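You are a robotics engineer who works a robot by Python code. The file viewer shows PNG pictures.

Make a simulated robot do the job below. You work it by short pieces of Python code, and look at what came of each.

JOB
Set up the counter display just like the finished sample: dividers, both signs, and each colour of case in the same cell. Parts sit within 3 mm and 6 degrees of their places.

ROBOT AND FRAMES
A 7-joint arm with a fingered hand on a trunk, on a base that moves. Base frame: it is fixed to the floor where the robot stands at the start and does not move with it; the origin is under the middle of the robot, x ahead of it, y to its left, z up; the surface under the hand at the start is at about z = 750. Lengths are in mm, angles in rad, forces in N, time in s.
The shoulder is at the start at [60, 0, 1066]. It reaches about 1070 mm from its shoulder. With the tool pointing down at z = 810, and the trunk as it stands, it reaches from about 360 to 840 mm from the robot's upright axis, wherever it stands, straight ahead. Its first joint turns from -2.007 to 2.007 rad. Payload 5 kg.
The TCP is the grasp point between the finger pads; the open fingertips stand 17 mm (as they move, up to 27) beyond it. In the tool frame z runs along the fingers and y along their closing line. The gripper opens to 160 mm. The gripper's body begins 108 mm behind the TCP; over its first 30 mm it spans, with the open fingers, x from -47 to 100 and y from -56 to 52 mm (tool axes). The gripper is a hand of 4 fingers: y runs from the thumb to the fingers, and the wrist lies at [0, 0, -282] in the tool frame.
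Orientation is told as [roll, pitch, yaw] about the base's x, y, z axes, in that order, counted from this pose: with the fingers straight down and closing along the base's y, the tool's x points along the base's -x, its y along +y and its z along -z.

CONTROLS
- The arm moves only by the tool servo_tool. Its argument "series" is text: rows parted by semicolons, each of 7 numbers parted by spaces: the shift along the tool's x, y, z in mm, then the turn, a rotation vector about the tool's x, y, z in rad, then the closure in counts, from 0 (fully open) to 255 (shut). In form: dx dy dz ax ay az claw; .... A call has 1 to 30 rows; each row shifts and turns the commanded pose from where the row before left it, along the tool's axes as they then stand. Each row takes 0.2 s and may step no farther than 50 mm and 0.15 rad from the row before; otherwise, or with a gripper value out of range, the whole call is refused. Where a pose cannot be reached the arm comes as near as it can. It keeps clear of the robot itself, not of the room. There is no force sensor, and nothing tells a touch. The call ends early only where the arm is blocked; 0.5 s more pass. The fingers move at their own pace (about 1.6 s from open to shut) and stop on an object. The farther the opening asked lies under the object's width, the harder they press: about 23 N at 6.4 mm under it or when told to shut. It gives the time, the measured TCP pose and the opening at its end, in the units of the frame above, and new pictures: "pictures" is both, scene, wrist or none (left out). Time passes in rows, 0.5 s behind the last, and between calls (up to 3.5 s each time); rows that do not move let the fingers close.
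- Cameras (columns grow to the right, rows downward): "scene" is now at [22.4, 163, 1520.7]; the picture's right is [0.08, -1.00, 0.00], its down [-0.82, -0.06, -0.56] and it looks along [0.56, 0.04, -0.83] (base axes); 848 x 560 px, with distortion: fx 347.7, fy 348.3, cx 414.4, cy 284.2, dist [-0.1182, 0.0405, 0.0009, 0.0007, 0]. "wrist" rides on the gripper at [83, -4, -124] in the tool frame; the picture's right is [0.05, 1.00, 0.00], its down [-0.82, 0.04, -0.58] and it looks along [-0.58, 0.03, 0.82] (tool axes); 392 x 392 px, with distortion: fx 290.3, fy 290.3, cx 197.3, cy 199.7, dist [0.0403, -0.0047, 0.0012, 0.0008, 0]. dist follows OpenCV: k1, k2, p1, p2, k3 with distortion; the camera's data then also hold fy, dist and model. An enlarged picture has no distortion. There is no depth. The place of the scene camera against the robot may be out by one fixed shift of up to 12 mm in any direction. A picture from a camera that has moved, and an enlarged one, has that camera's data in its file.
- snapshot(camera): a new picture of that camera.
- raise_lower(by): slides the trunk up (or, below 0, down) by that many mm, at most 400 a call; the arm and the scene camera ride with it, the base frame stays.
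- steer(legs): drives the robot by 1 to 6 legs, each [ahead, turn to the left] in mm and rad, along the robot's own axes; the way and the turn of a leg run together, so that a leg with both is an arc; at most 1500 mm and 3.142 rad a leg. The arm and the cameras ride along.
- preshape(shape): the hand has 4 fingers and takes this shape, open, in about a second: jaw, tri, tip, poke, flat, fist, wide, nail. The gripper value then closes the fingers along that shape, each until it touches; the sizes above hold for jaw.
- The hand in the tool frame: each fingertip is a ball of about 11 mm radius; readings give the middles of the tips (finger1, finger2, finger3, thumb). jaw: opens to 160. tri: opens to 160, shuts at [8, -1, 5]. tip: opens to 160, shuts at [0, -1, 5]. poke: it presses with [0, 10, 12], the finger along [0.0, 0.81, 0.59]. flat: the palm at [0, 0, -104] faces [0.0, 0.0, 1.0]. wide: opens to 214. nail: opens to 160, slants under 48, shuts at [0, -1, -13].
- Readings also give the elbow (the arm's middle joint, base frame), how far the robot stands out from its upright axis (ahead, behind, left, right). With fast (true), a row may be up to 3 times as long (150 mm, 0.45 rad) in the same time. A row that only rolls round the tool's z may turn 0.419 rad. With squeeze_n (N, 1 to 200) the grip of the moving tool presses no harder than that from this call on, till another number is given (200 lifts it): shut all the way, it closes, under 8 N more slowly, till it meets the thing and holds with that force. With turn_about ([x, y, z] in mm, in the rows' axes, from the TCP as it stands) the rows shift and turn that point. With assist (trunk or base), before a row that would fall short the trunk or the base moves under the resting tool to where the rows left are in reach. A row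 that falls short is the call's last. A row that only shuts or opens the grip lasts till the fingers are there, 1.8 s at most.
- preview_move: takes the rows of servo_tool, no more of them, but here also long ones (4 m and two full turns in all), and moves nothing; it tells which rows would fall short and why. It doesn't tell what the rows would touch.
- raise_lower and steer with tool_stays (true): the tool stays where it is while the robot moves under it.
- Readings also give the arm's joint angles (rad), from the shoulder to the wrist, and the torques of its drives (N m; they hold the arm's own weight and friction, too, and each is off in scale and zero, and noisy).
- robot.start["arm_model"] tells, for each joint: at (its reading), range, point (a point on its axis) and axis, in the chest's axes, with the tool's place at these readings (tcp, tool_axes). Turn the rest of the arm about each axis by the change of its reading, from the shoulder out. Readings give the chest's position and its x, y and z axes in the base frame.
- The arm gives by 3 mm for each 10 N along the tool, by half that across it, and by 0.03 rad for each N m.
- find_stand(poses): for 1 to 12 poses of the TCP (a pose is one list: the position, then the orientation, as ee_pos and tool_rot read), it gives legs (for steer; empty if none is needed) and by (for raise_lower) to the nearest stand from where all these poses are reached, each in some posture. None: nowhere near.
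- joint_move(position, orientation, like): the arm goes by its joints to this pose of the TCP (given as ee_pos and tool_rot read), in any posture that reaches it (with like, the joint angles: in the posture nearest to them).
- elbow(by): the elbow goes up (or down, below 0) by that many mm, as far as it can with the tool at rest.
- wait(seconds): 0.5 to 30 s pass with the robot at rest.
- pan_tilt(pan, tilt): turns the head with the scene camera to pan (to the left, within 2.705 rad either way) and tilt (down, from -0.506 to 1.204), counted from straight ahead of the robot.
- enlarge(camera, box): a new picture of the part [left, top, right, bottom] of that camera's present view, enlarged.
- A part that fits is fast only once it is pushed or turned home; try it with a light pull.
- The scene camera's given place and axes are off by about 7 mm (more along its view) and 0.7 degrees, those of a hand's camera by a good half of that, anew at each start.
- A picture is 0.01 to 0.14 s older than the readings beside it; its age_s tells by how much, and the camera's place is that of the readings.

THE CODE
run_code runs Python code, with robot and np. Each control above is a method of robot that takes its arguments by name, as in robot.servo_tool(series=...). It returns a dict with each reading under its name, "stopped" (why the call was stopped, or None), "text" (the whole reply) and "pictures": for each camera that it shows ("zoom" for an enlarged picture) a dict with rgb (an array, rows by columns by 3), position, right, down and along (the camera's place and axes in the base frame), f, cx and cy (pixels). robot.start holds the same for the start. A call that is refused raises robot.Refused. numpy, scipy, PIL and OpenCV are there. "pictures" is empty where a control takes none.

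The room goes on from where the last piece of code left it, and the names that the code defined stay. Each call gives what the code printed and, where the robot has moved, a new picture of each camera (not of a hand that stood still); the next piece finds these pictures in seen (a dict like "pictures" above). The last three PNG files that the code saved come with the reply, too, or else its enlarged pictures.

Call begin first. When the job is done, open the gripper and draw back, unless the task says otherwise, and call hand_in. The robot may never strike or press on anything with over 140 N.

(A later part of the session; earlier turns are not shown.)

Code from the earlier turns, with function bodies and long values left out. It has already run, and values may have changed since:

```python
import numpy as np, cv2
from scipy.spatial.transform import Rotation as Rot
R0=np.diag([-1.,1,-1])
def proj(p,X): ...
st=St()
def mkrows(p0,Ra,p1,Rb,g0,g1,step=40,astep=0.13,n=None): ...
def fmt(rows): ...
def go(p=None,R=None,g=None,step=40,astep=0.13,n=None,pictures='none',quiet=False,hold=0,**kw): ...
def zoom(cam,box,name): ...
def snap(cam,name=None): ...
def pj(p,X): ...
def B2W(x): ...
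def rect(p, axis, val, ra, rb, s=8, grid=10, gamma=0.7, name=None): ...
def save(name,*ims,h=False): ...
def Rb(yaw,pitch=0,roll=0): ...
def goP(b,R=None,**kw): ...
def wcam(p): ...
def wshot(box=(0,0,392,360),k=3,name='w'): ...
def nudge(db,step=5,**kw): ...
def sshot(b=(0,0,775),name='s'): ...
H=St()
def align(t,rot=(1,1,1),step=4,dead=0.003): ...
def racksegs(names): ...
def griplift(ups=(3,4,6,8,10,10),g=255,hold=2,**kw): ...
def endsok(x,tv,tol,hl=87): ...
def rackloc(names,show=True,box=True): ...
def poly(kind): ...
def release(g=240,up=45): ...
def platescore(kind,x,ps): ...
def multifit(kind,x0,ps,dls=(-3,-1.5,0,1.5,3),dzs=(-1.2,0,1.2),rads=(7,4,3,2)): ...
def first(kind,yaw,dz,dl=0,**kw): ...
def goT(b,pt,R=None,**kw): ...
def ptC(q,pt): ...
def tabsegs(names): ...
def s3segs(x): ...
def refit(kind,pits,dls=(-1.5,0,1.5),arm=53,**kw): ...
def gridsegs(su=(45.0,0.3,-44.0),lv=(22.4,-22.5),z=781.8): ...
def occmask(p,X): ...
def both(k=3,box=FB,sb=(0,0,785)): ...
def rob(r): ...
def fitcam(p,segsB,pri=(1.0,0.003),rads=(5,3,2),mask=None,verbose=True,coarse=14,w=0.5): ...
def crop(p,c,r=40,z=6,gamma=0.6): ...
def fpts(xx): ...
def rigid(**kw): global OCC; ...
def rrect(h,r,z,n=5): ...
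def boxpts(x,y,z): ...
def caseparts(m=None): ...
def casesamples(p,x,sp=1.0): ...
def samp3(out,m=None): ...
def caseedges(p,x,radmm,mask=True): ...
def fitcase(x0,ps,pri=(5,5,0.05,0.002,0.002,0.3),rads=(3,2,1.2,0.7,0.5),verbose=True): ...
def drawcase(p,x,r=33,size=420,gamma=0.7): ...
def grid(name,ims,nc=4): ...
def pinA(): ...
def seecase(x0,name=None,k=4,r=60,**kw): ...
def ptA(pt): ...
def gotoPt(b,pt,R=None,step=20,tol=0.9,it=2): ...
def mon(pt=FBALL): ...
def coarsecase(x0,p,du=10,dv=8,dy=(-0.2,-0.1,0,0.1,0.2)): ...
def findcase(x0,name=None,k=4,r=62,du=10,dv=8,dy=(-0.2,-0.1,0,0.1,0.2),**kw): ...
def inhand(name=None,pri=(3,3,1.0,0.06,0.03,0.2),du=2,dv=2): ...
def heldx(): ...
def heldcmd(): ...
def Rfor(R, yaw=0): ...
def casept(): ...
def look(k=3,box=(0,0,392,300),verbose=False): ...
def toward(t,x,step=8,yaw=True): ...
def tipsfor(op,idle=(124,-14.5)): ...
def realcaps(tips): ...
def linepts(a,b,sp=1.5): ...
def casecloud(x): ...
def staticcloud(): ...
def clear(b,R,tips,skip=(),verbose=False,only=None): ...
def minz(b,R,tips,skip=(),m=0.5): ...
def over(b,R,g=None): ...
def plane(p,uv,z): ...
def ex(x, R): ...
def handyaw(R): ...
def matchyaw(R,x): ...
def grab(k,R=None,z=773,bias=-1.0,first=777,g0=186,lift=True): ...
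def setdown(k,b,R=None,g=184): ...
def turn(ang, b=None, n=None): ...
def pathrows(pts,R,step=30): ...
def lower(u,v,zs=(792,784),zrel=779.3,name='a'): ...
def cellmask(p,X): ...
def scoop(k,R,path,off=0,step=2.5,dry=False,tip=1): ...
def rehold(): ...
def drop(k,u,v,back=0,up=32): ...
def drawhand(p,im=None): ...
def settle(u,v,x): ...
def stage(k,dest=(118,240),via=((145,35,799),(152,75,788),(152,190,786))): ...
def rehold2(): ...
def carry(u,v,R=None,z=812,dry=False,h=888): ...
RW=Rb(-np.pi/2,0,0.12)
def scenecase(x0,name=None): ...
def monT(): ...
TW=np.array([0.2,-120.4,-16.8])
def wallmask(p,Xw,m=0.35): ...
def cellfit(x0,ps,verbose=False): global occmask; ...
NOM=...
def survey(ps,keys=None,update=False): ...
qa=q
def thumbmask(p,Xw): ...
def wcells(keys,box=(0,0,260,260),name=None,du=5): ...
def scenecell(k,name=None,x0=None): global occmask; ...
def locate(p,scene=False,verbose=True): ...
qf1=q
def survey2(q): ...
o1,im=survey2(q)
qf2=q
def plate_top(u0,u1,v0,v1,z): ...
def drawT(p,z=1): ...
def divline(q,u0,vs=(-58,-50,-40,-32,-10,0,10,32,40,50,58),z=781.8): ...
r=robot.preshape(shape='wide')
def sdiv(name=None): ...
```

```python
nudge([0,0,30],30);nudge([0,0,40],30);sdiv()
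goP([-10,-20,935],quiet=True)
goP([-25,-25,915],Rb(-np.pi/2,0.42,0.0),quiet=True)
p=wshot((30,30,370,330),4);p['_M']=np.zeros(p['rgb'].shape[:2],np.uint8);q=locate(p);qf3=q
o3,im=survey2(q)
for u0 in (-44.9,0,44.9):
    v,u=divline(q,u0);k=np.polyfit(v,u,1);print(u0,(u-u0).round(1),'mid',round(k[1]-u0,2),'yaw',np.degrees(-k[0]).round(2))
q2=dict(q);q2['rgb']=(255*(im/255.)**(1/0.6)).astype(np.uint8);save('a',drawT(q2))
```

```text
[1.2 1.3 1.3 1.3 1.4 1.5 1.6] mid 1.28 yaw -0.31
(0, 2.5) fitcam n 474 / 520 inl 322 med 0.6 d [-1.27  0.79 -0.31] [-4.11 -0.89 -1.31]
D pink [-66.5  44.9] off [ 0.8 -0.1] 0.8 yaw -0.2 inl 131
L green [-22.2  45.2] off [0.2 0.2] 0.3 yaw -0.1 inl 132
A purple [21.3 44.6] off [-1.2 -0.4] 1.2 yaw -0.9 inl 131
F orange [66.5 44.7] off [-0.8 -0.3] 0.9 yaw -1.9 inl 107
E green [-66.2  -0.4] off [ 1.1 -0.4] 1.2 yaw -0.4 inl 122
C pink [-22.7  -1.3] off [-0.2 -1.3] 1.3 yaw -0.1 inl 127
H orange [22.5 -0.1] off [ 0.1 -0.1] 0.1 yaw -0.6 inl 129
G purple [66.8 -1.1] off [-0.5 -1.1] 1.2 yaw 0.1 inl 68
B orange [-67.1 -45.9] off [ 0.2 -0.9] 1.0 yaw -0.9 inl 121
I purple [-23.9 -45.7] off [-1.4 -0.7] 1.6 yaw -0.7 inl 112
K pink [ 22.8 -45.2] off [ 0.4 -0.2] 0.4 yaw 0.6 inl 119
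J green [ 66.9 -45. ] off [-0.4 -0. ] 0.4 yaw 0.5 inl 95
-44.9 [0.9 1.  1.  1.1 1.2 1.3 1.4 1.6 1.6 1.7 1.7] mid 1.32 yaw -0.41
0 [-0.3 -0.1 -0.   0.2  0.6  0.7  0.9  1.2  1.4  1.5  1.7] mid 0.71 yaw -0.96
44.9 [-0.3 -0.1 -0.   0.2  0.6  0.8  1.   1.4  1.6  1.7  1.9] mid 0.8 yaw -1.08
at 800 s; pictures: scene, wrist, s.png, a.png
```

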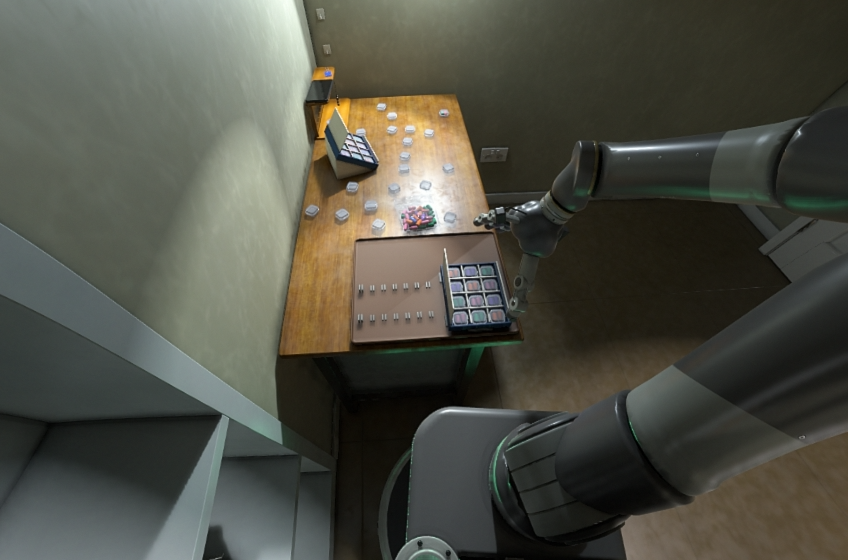

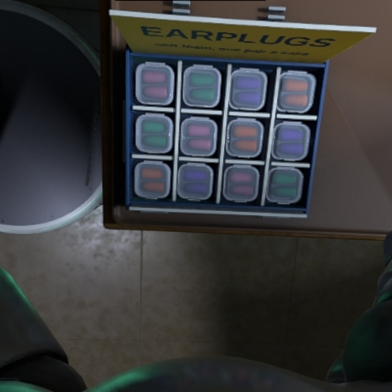

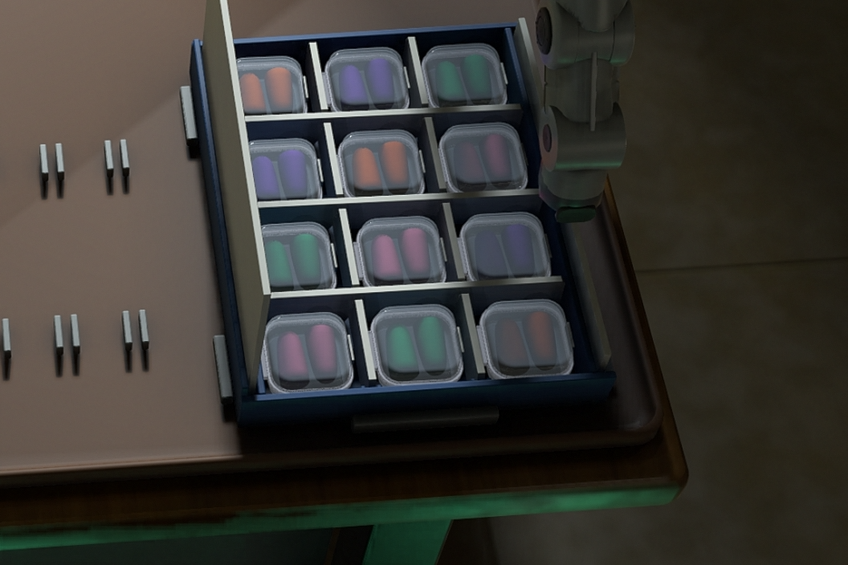

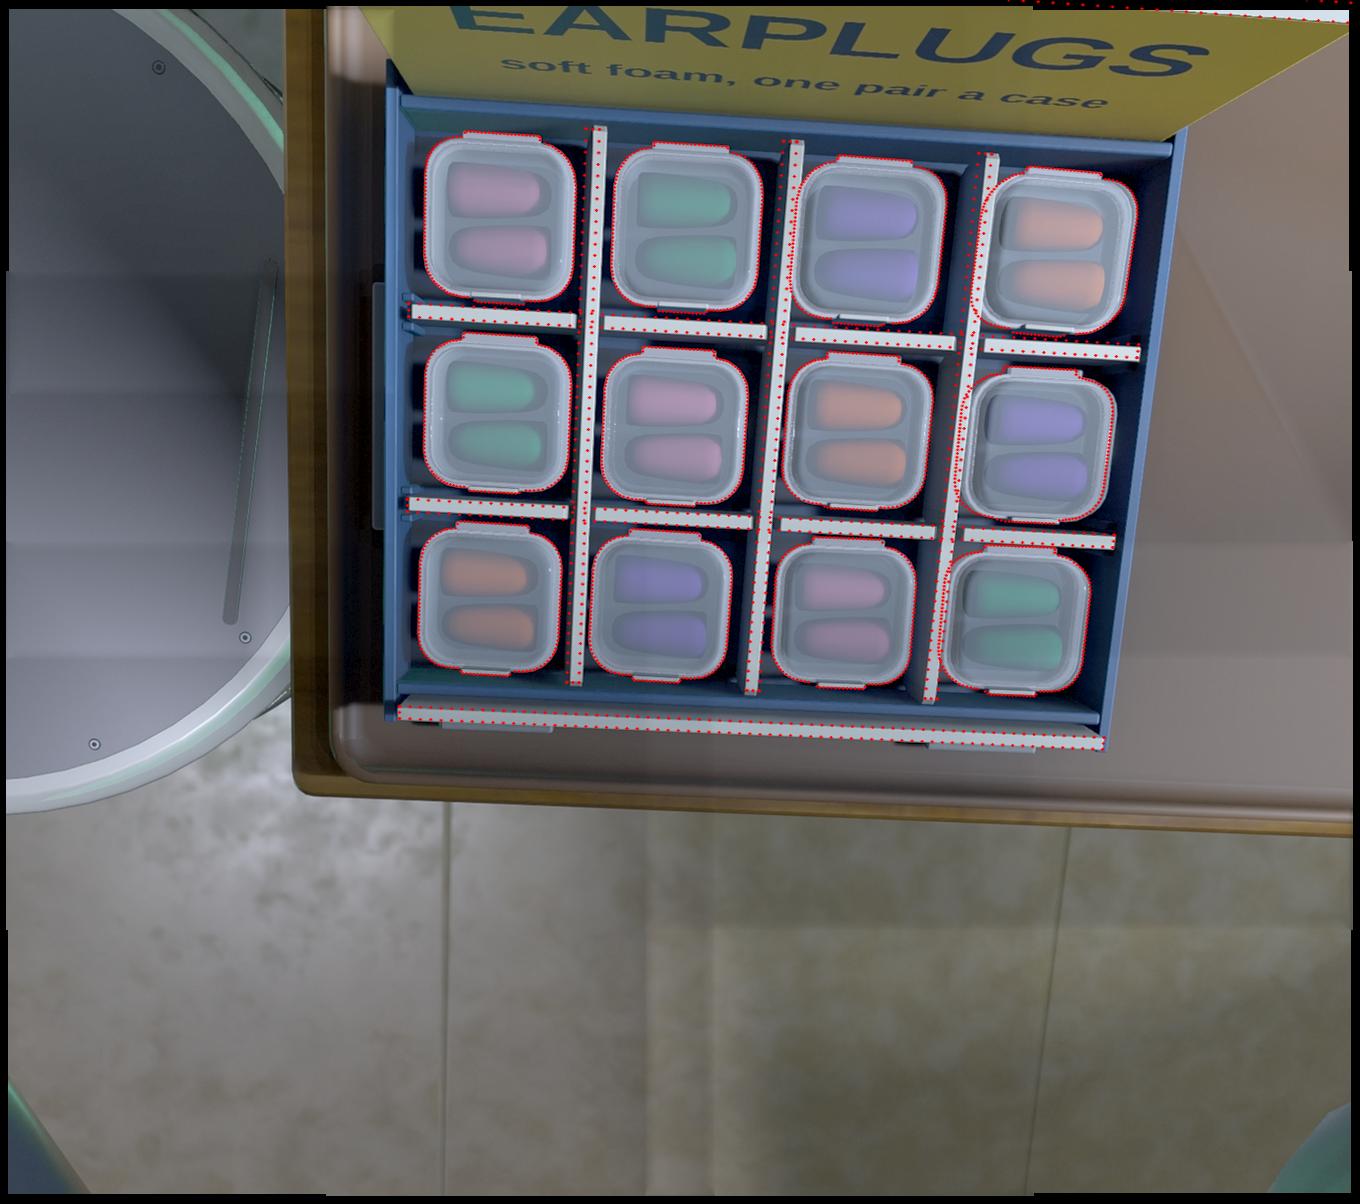

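```python
goP([-25,-45,960],Rb(-np.pi/2,0.1,0.0),quiet=True)
goP([30,-170,1010],Rb(-np.pi/2,0.0,0.0),quiet=True)
robot.wait(seconds=2)
z=zoom('scene',[305,102,405,186],'smp')
sf=locate(sshot((0,0,800),'fin'),True)
save('fin',drawT(sf))
p0=robot.start['pictures']['scene'];p1=snap('scene')
def top(p): 
    return rect(p,2,764,(-130,1100),(-130,520),1.1,grid=0)
save('cmp',np.vstack([top(p0),top(p1)])[:,:,:])
print(st.r['opening'],st.r['ee_pos'])
```

```text
fitcam n 502 / 511 inl 389 med 0.56 d [-0.39  1.17 -2.04] [-0.19  0.04 -2.85]
213.5 [544.2, -100.7, 1011.3]
at 805 s; pictures: scene, wrist, smp.png, fin.png, cmp.png
```

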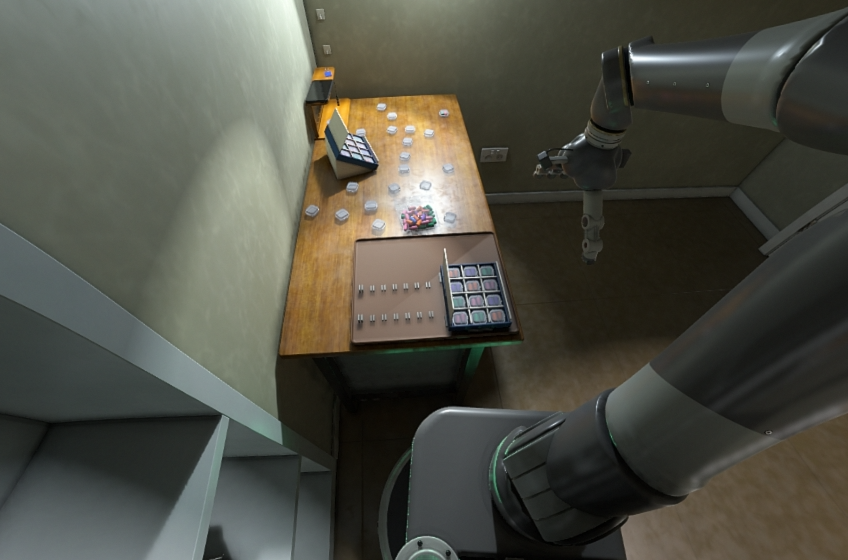

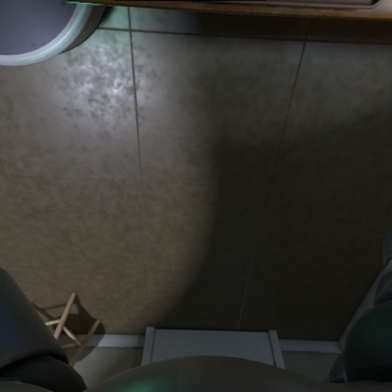

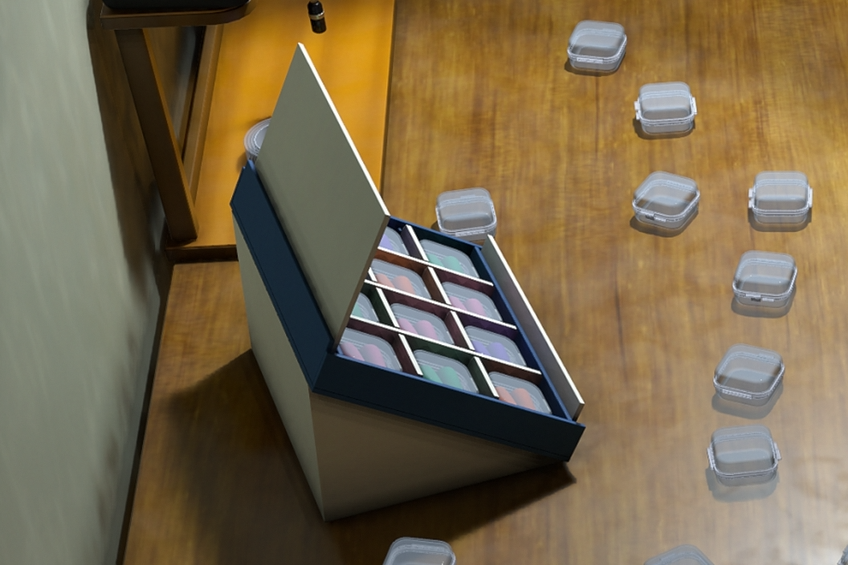

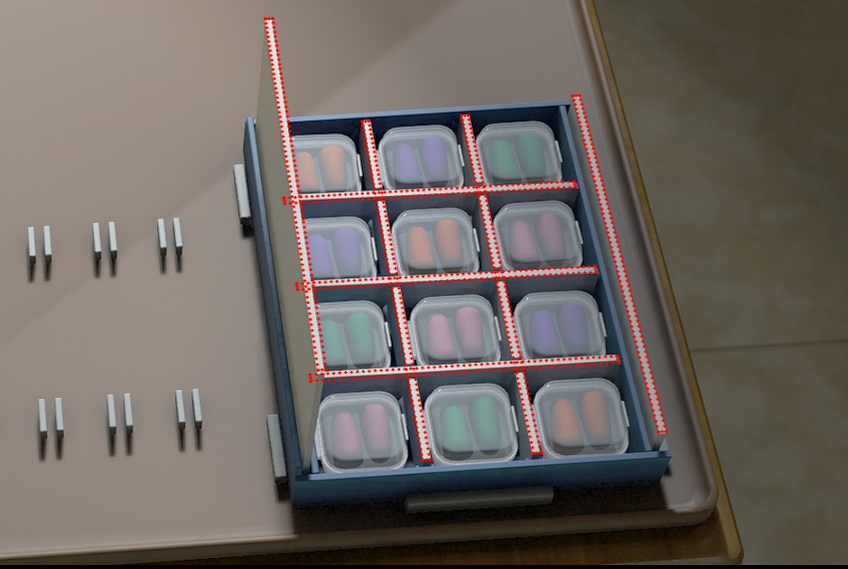

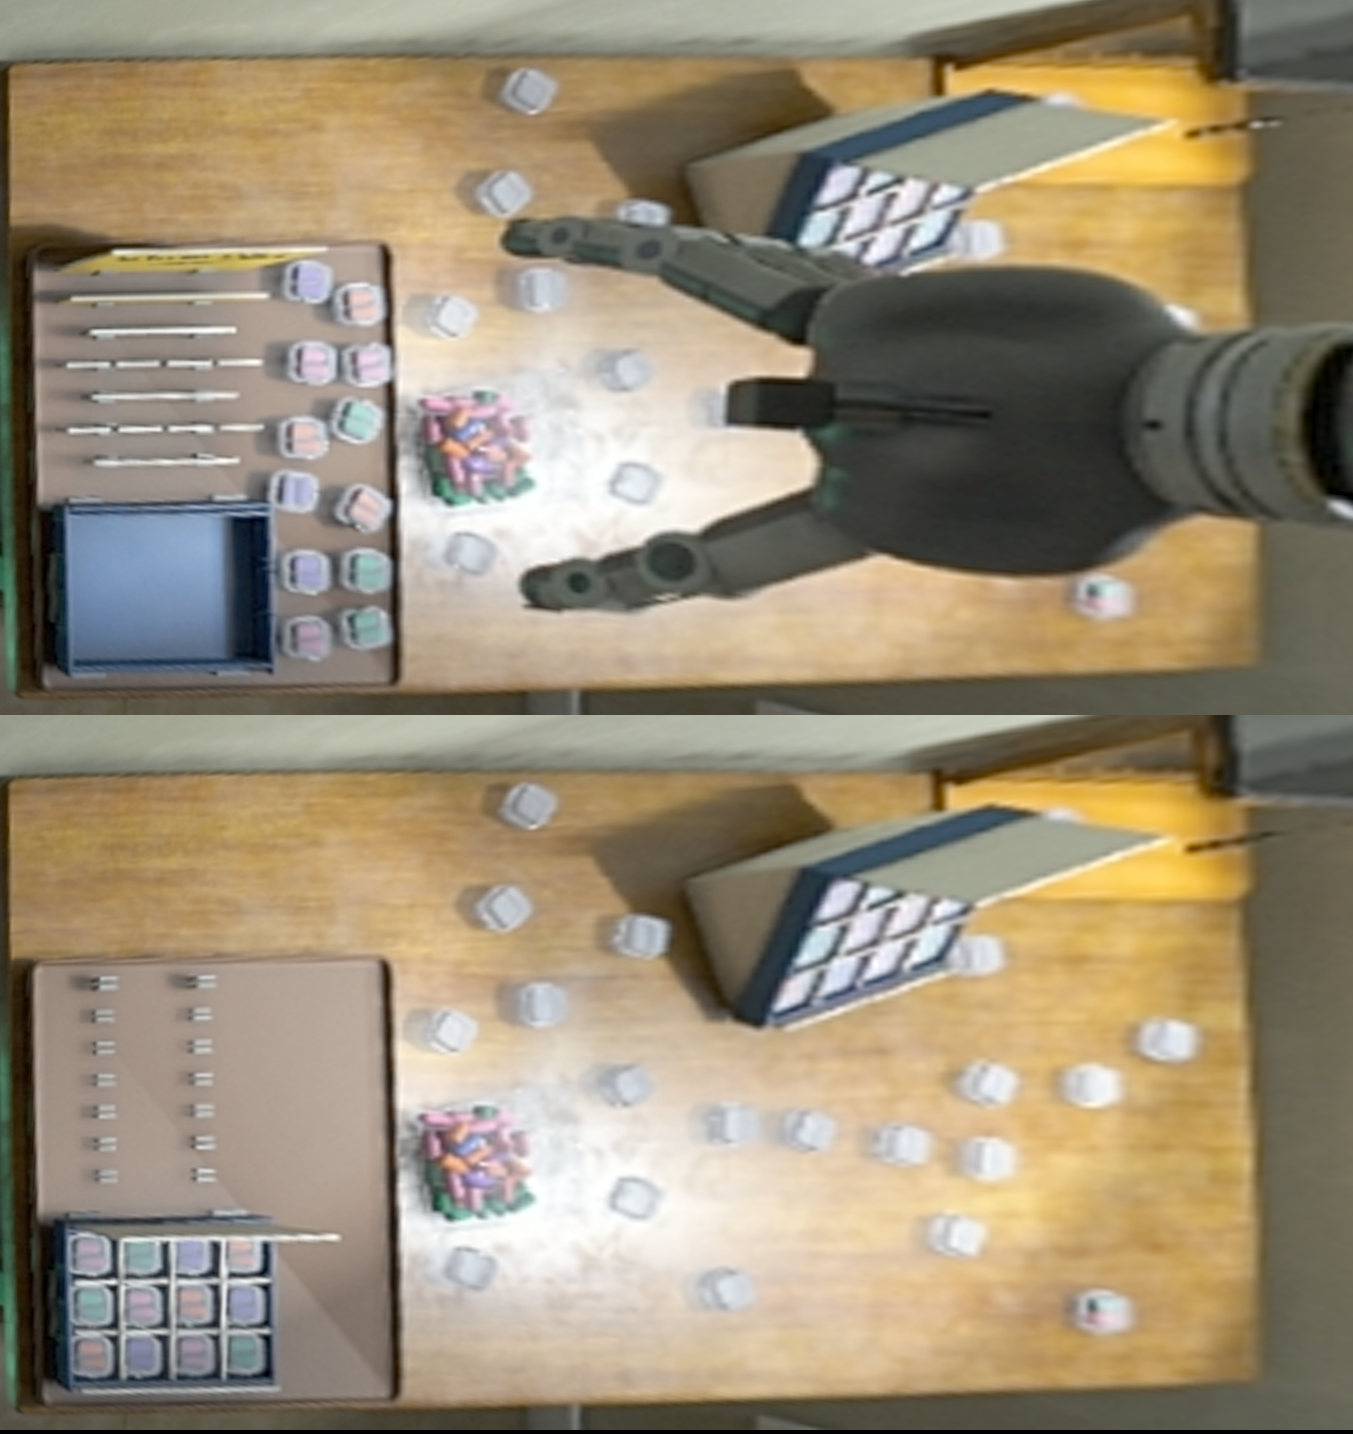

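```python
Rs=Rot.from_euler('xyz',[0,-0.42,np.radians(55)]).as_matrix()@R0
ps=np.array([800,40,1000.])
rows=mkrows(st.p,st.R,ps,Rs,0,0);pv=robot.preview_move(series=fmt(rows));print(len(rows),pv['text'][:300])
assert 'every row is in reach' in pv['text']
go(ps,Rs)
w=wcam(snap('wrist'));u,v=proj(w,np.array([1060,450,840.]))[0];print(u,v)
u=np.clip(u,70,322);v=np.clip(v,70,322)
z=zoom('wrist',[u-70,v-70,u+70,v+70],'smp')
```

```text
19 every row is in reach
fingertips at the last pose, as now bent (base frame): [[681.0, 85.0, 995.0], [696.0, 107.0, 1008.0], [712.0, 130.0, 1019.0], [891.0, -32.0, 1012.0]]
 t 808.9 pos [797.3  43.7 995.5] rpy [-0.003, -0.427, 0.959] open 213.5 err [-2.7  3.7 -4.5] aerr [ 4. -6. -2.]
194.73447390251962 242.55931071699052
at 809 s; pictures: scene, wrist, smp.png
```

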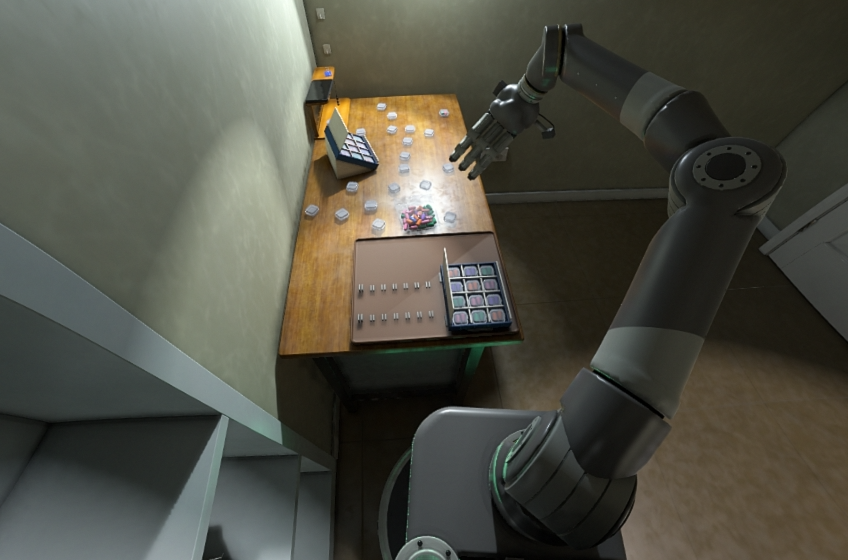

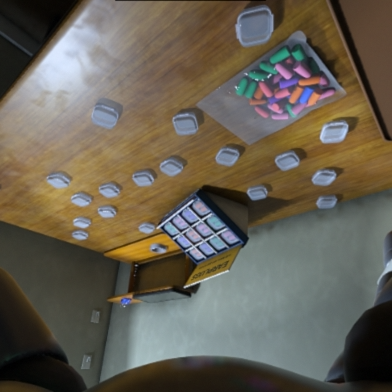

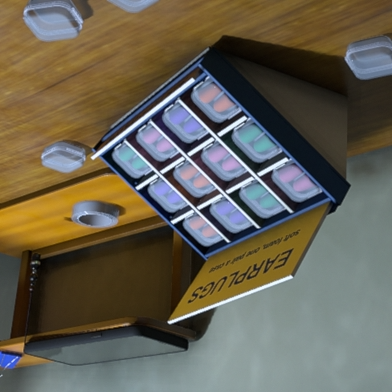

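```python
go(np.array([560,-150,1030.]),Rot.from_euler('xyz',[0,0,0]).as_matrix()@R0)
robot.wait(seconds=3)
sf=locate(sshot((0,0,800),'fin0'),True);save('fin',drawT(sf))
for k in 'DLAFECHGBIKJ':
    x=cellfit(o3[k] if k not in 'FG' else o1[k],[sf]);print(k,(x[:2]-NOM[k]).round(1),np.degrees(x[5]).round(1),end=' | ')
```

```text
t 811.2 pos [ 555.  -149.2 1023.9] rpy [0.009, -0.011, -0.005] open 213.5 err [-5.   0.8 -6.1] aerr [  9. -11.  -5.]
fitcam n 504 / 511 inl 386 med 0.56 d [-0.47  1.15 -1.94] [-0.17  0.02 -2.48]
D [-0.1  0.2] 1.1 | L [-0.4  0.6] 0.5 | A [-1.6  0.1] -0.1 | F [-0.9  0.1] -1.2 | E [ 0.6 -0.2] 0.1 | C [-0.7 -1.1] 0.4 | H [-0.2  0.1] -0.2 | G [ 0.6 -0.9] 0.4 | B [-0.1 -0.8] -0.5 | I [-1.8 -0.5] -0.6 | K [ 0.3 -0.1] 0.6 | J [-0.2  0.1] 0.6 |
at 814 s; pictures: scene, wrist, fin0.png, fin.png
```

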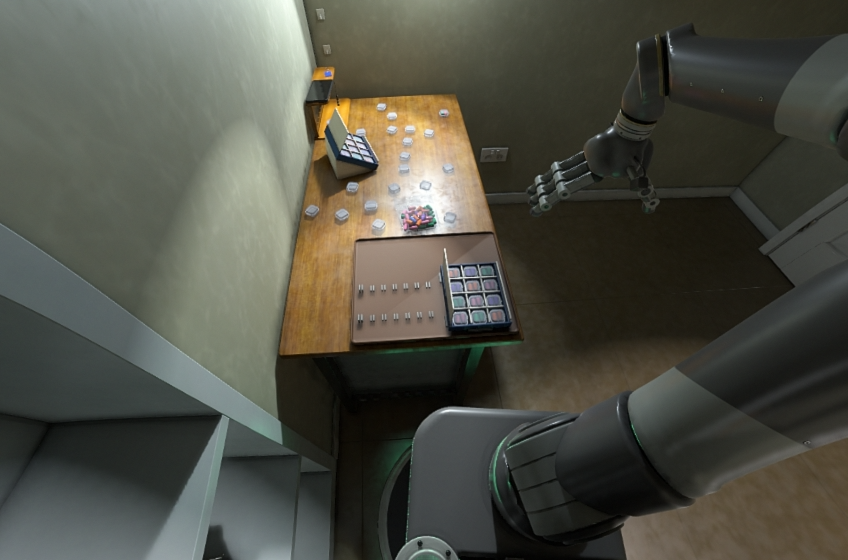

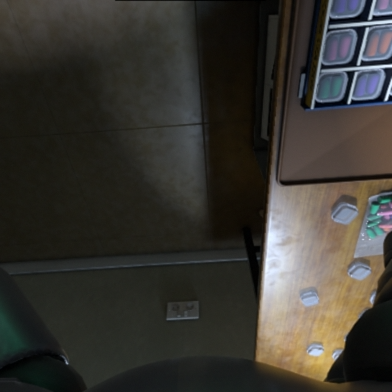

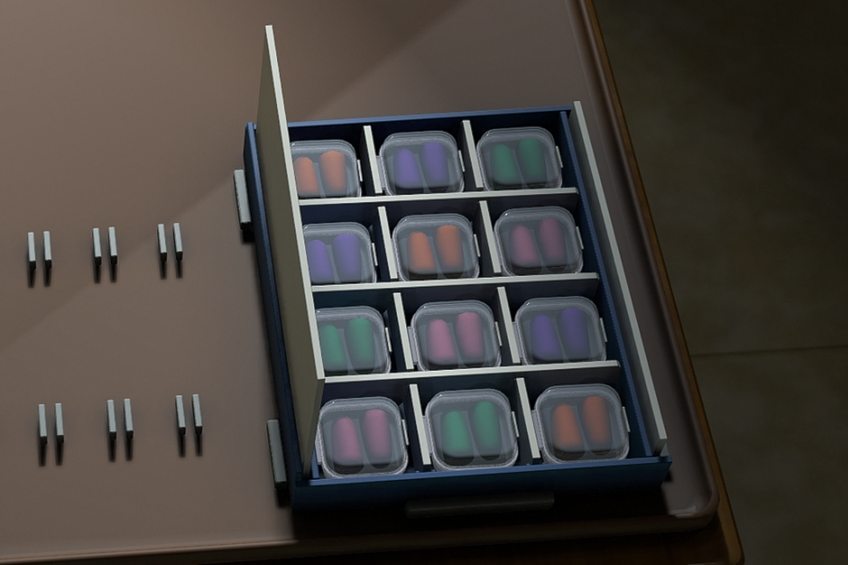

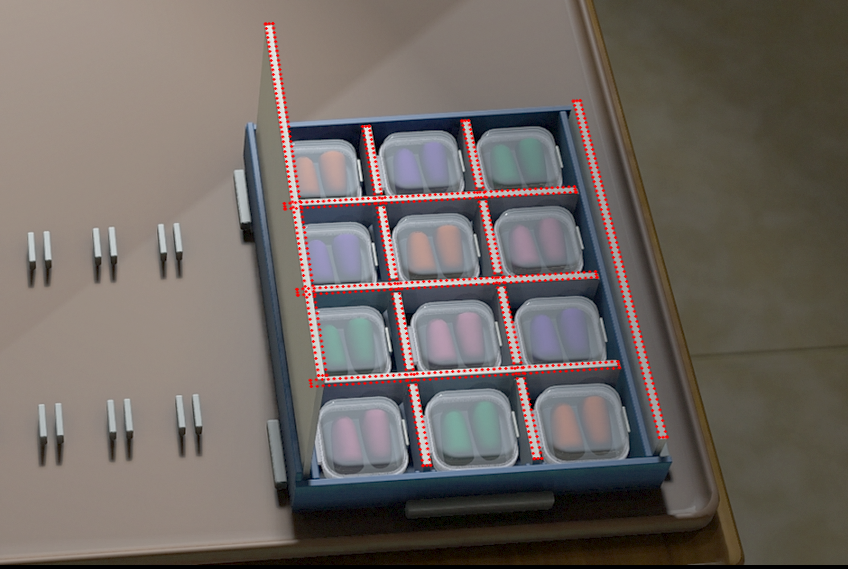

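Request:
hand_in()

```text
Handed in.
```

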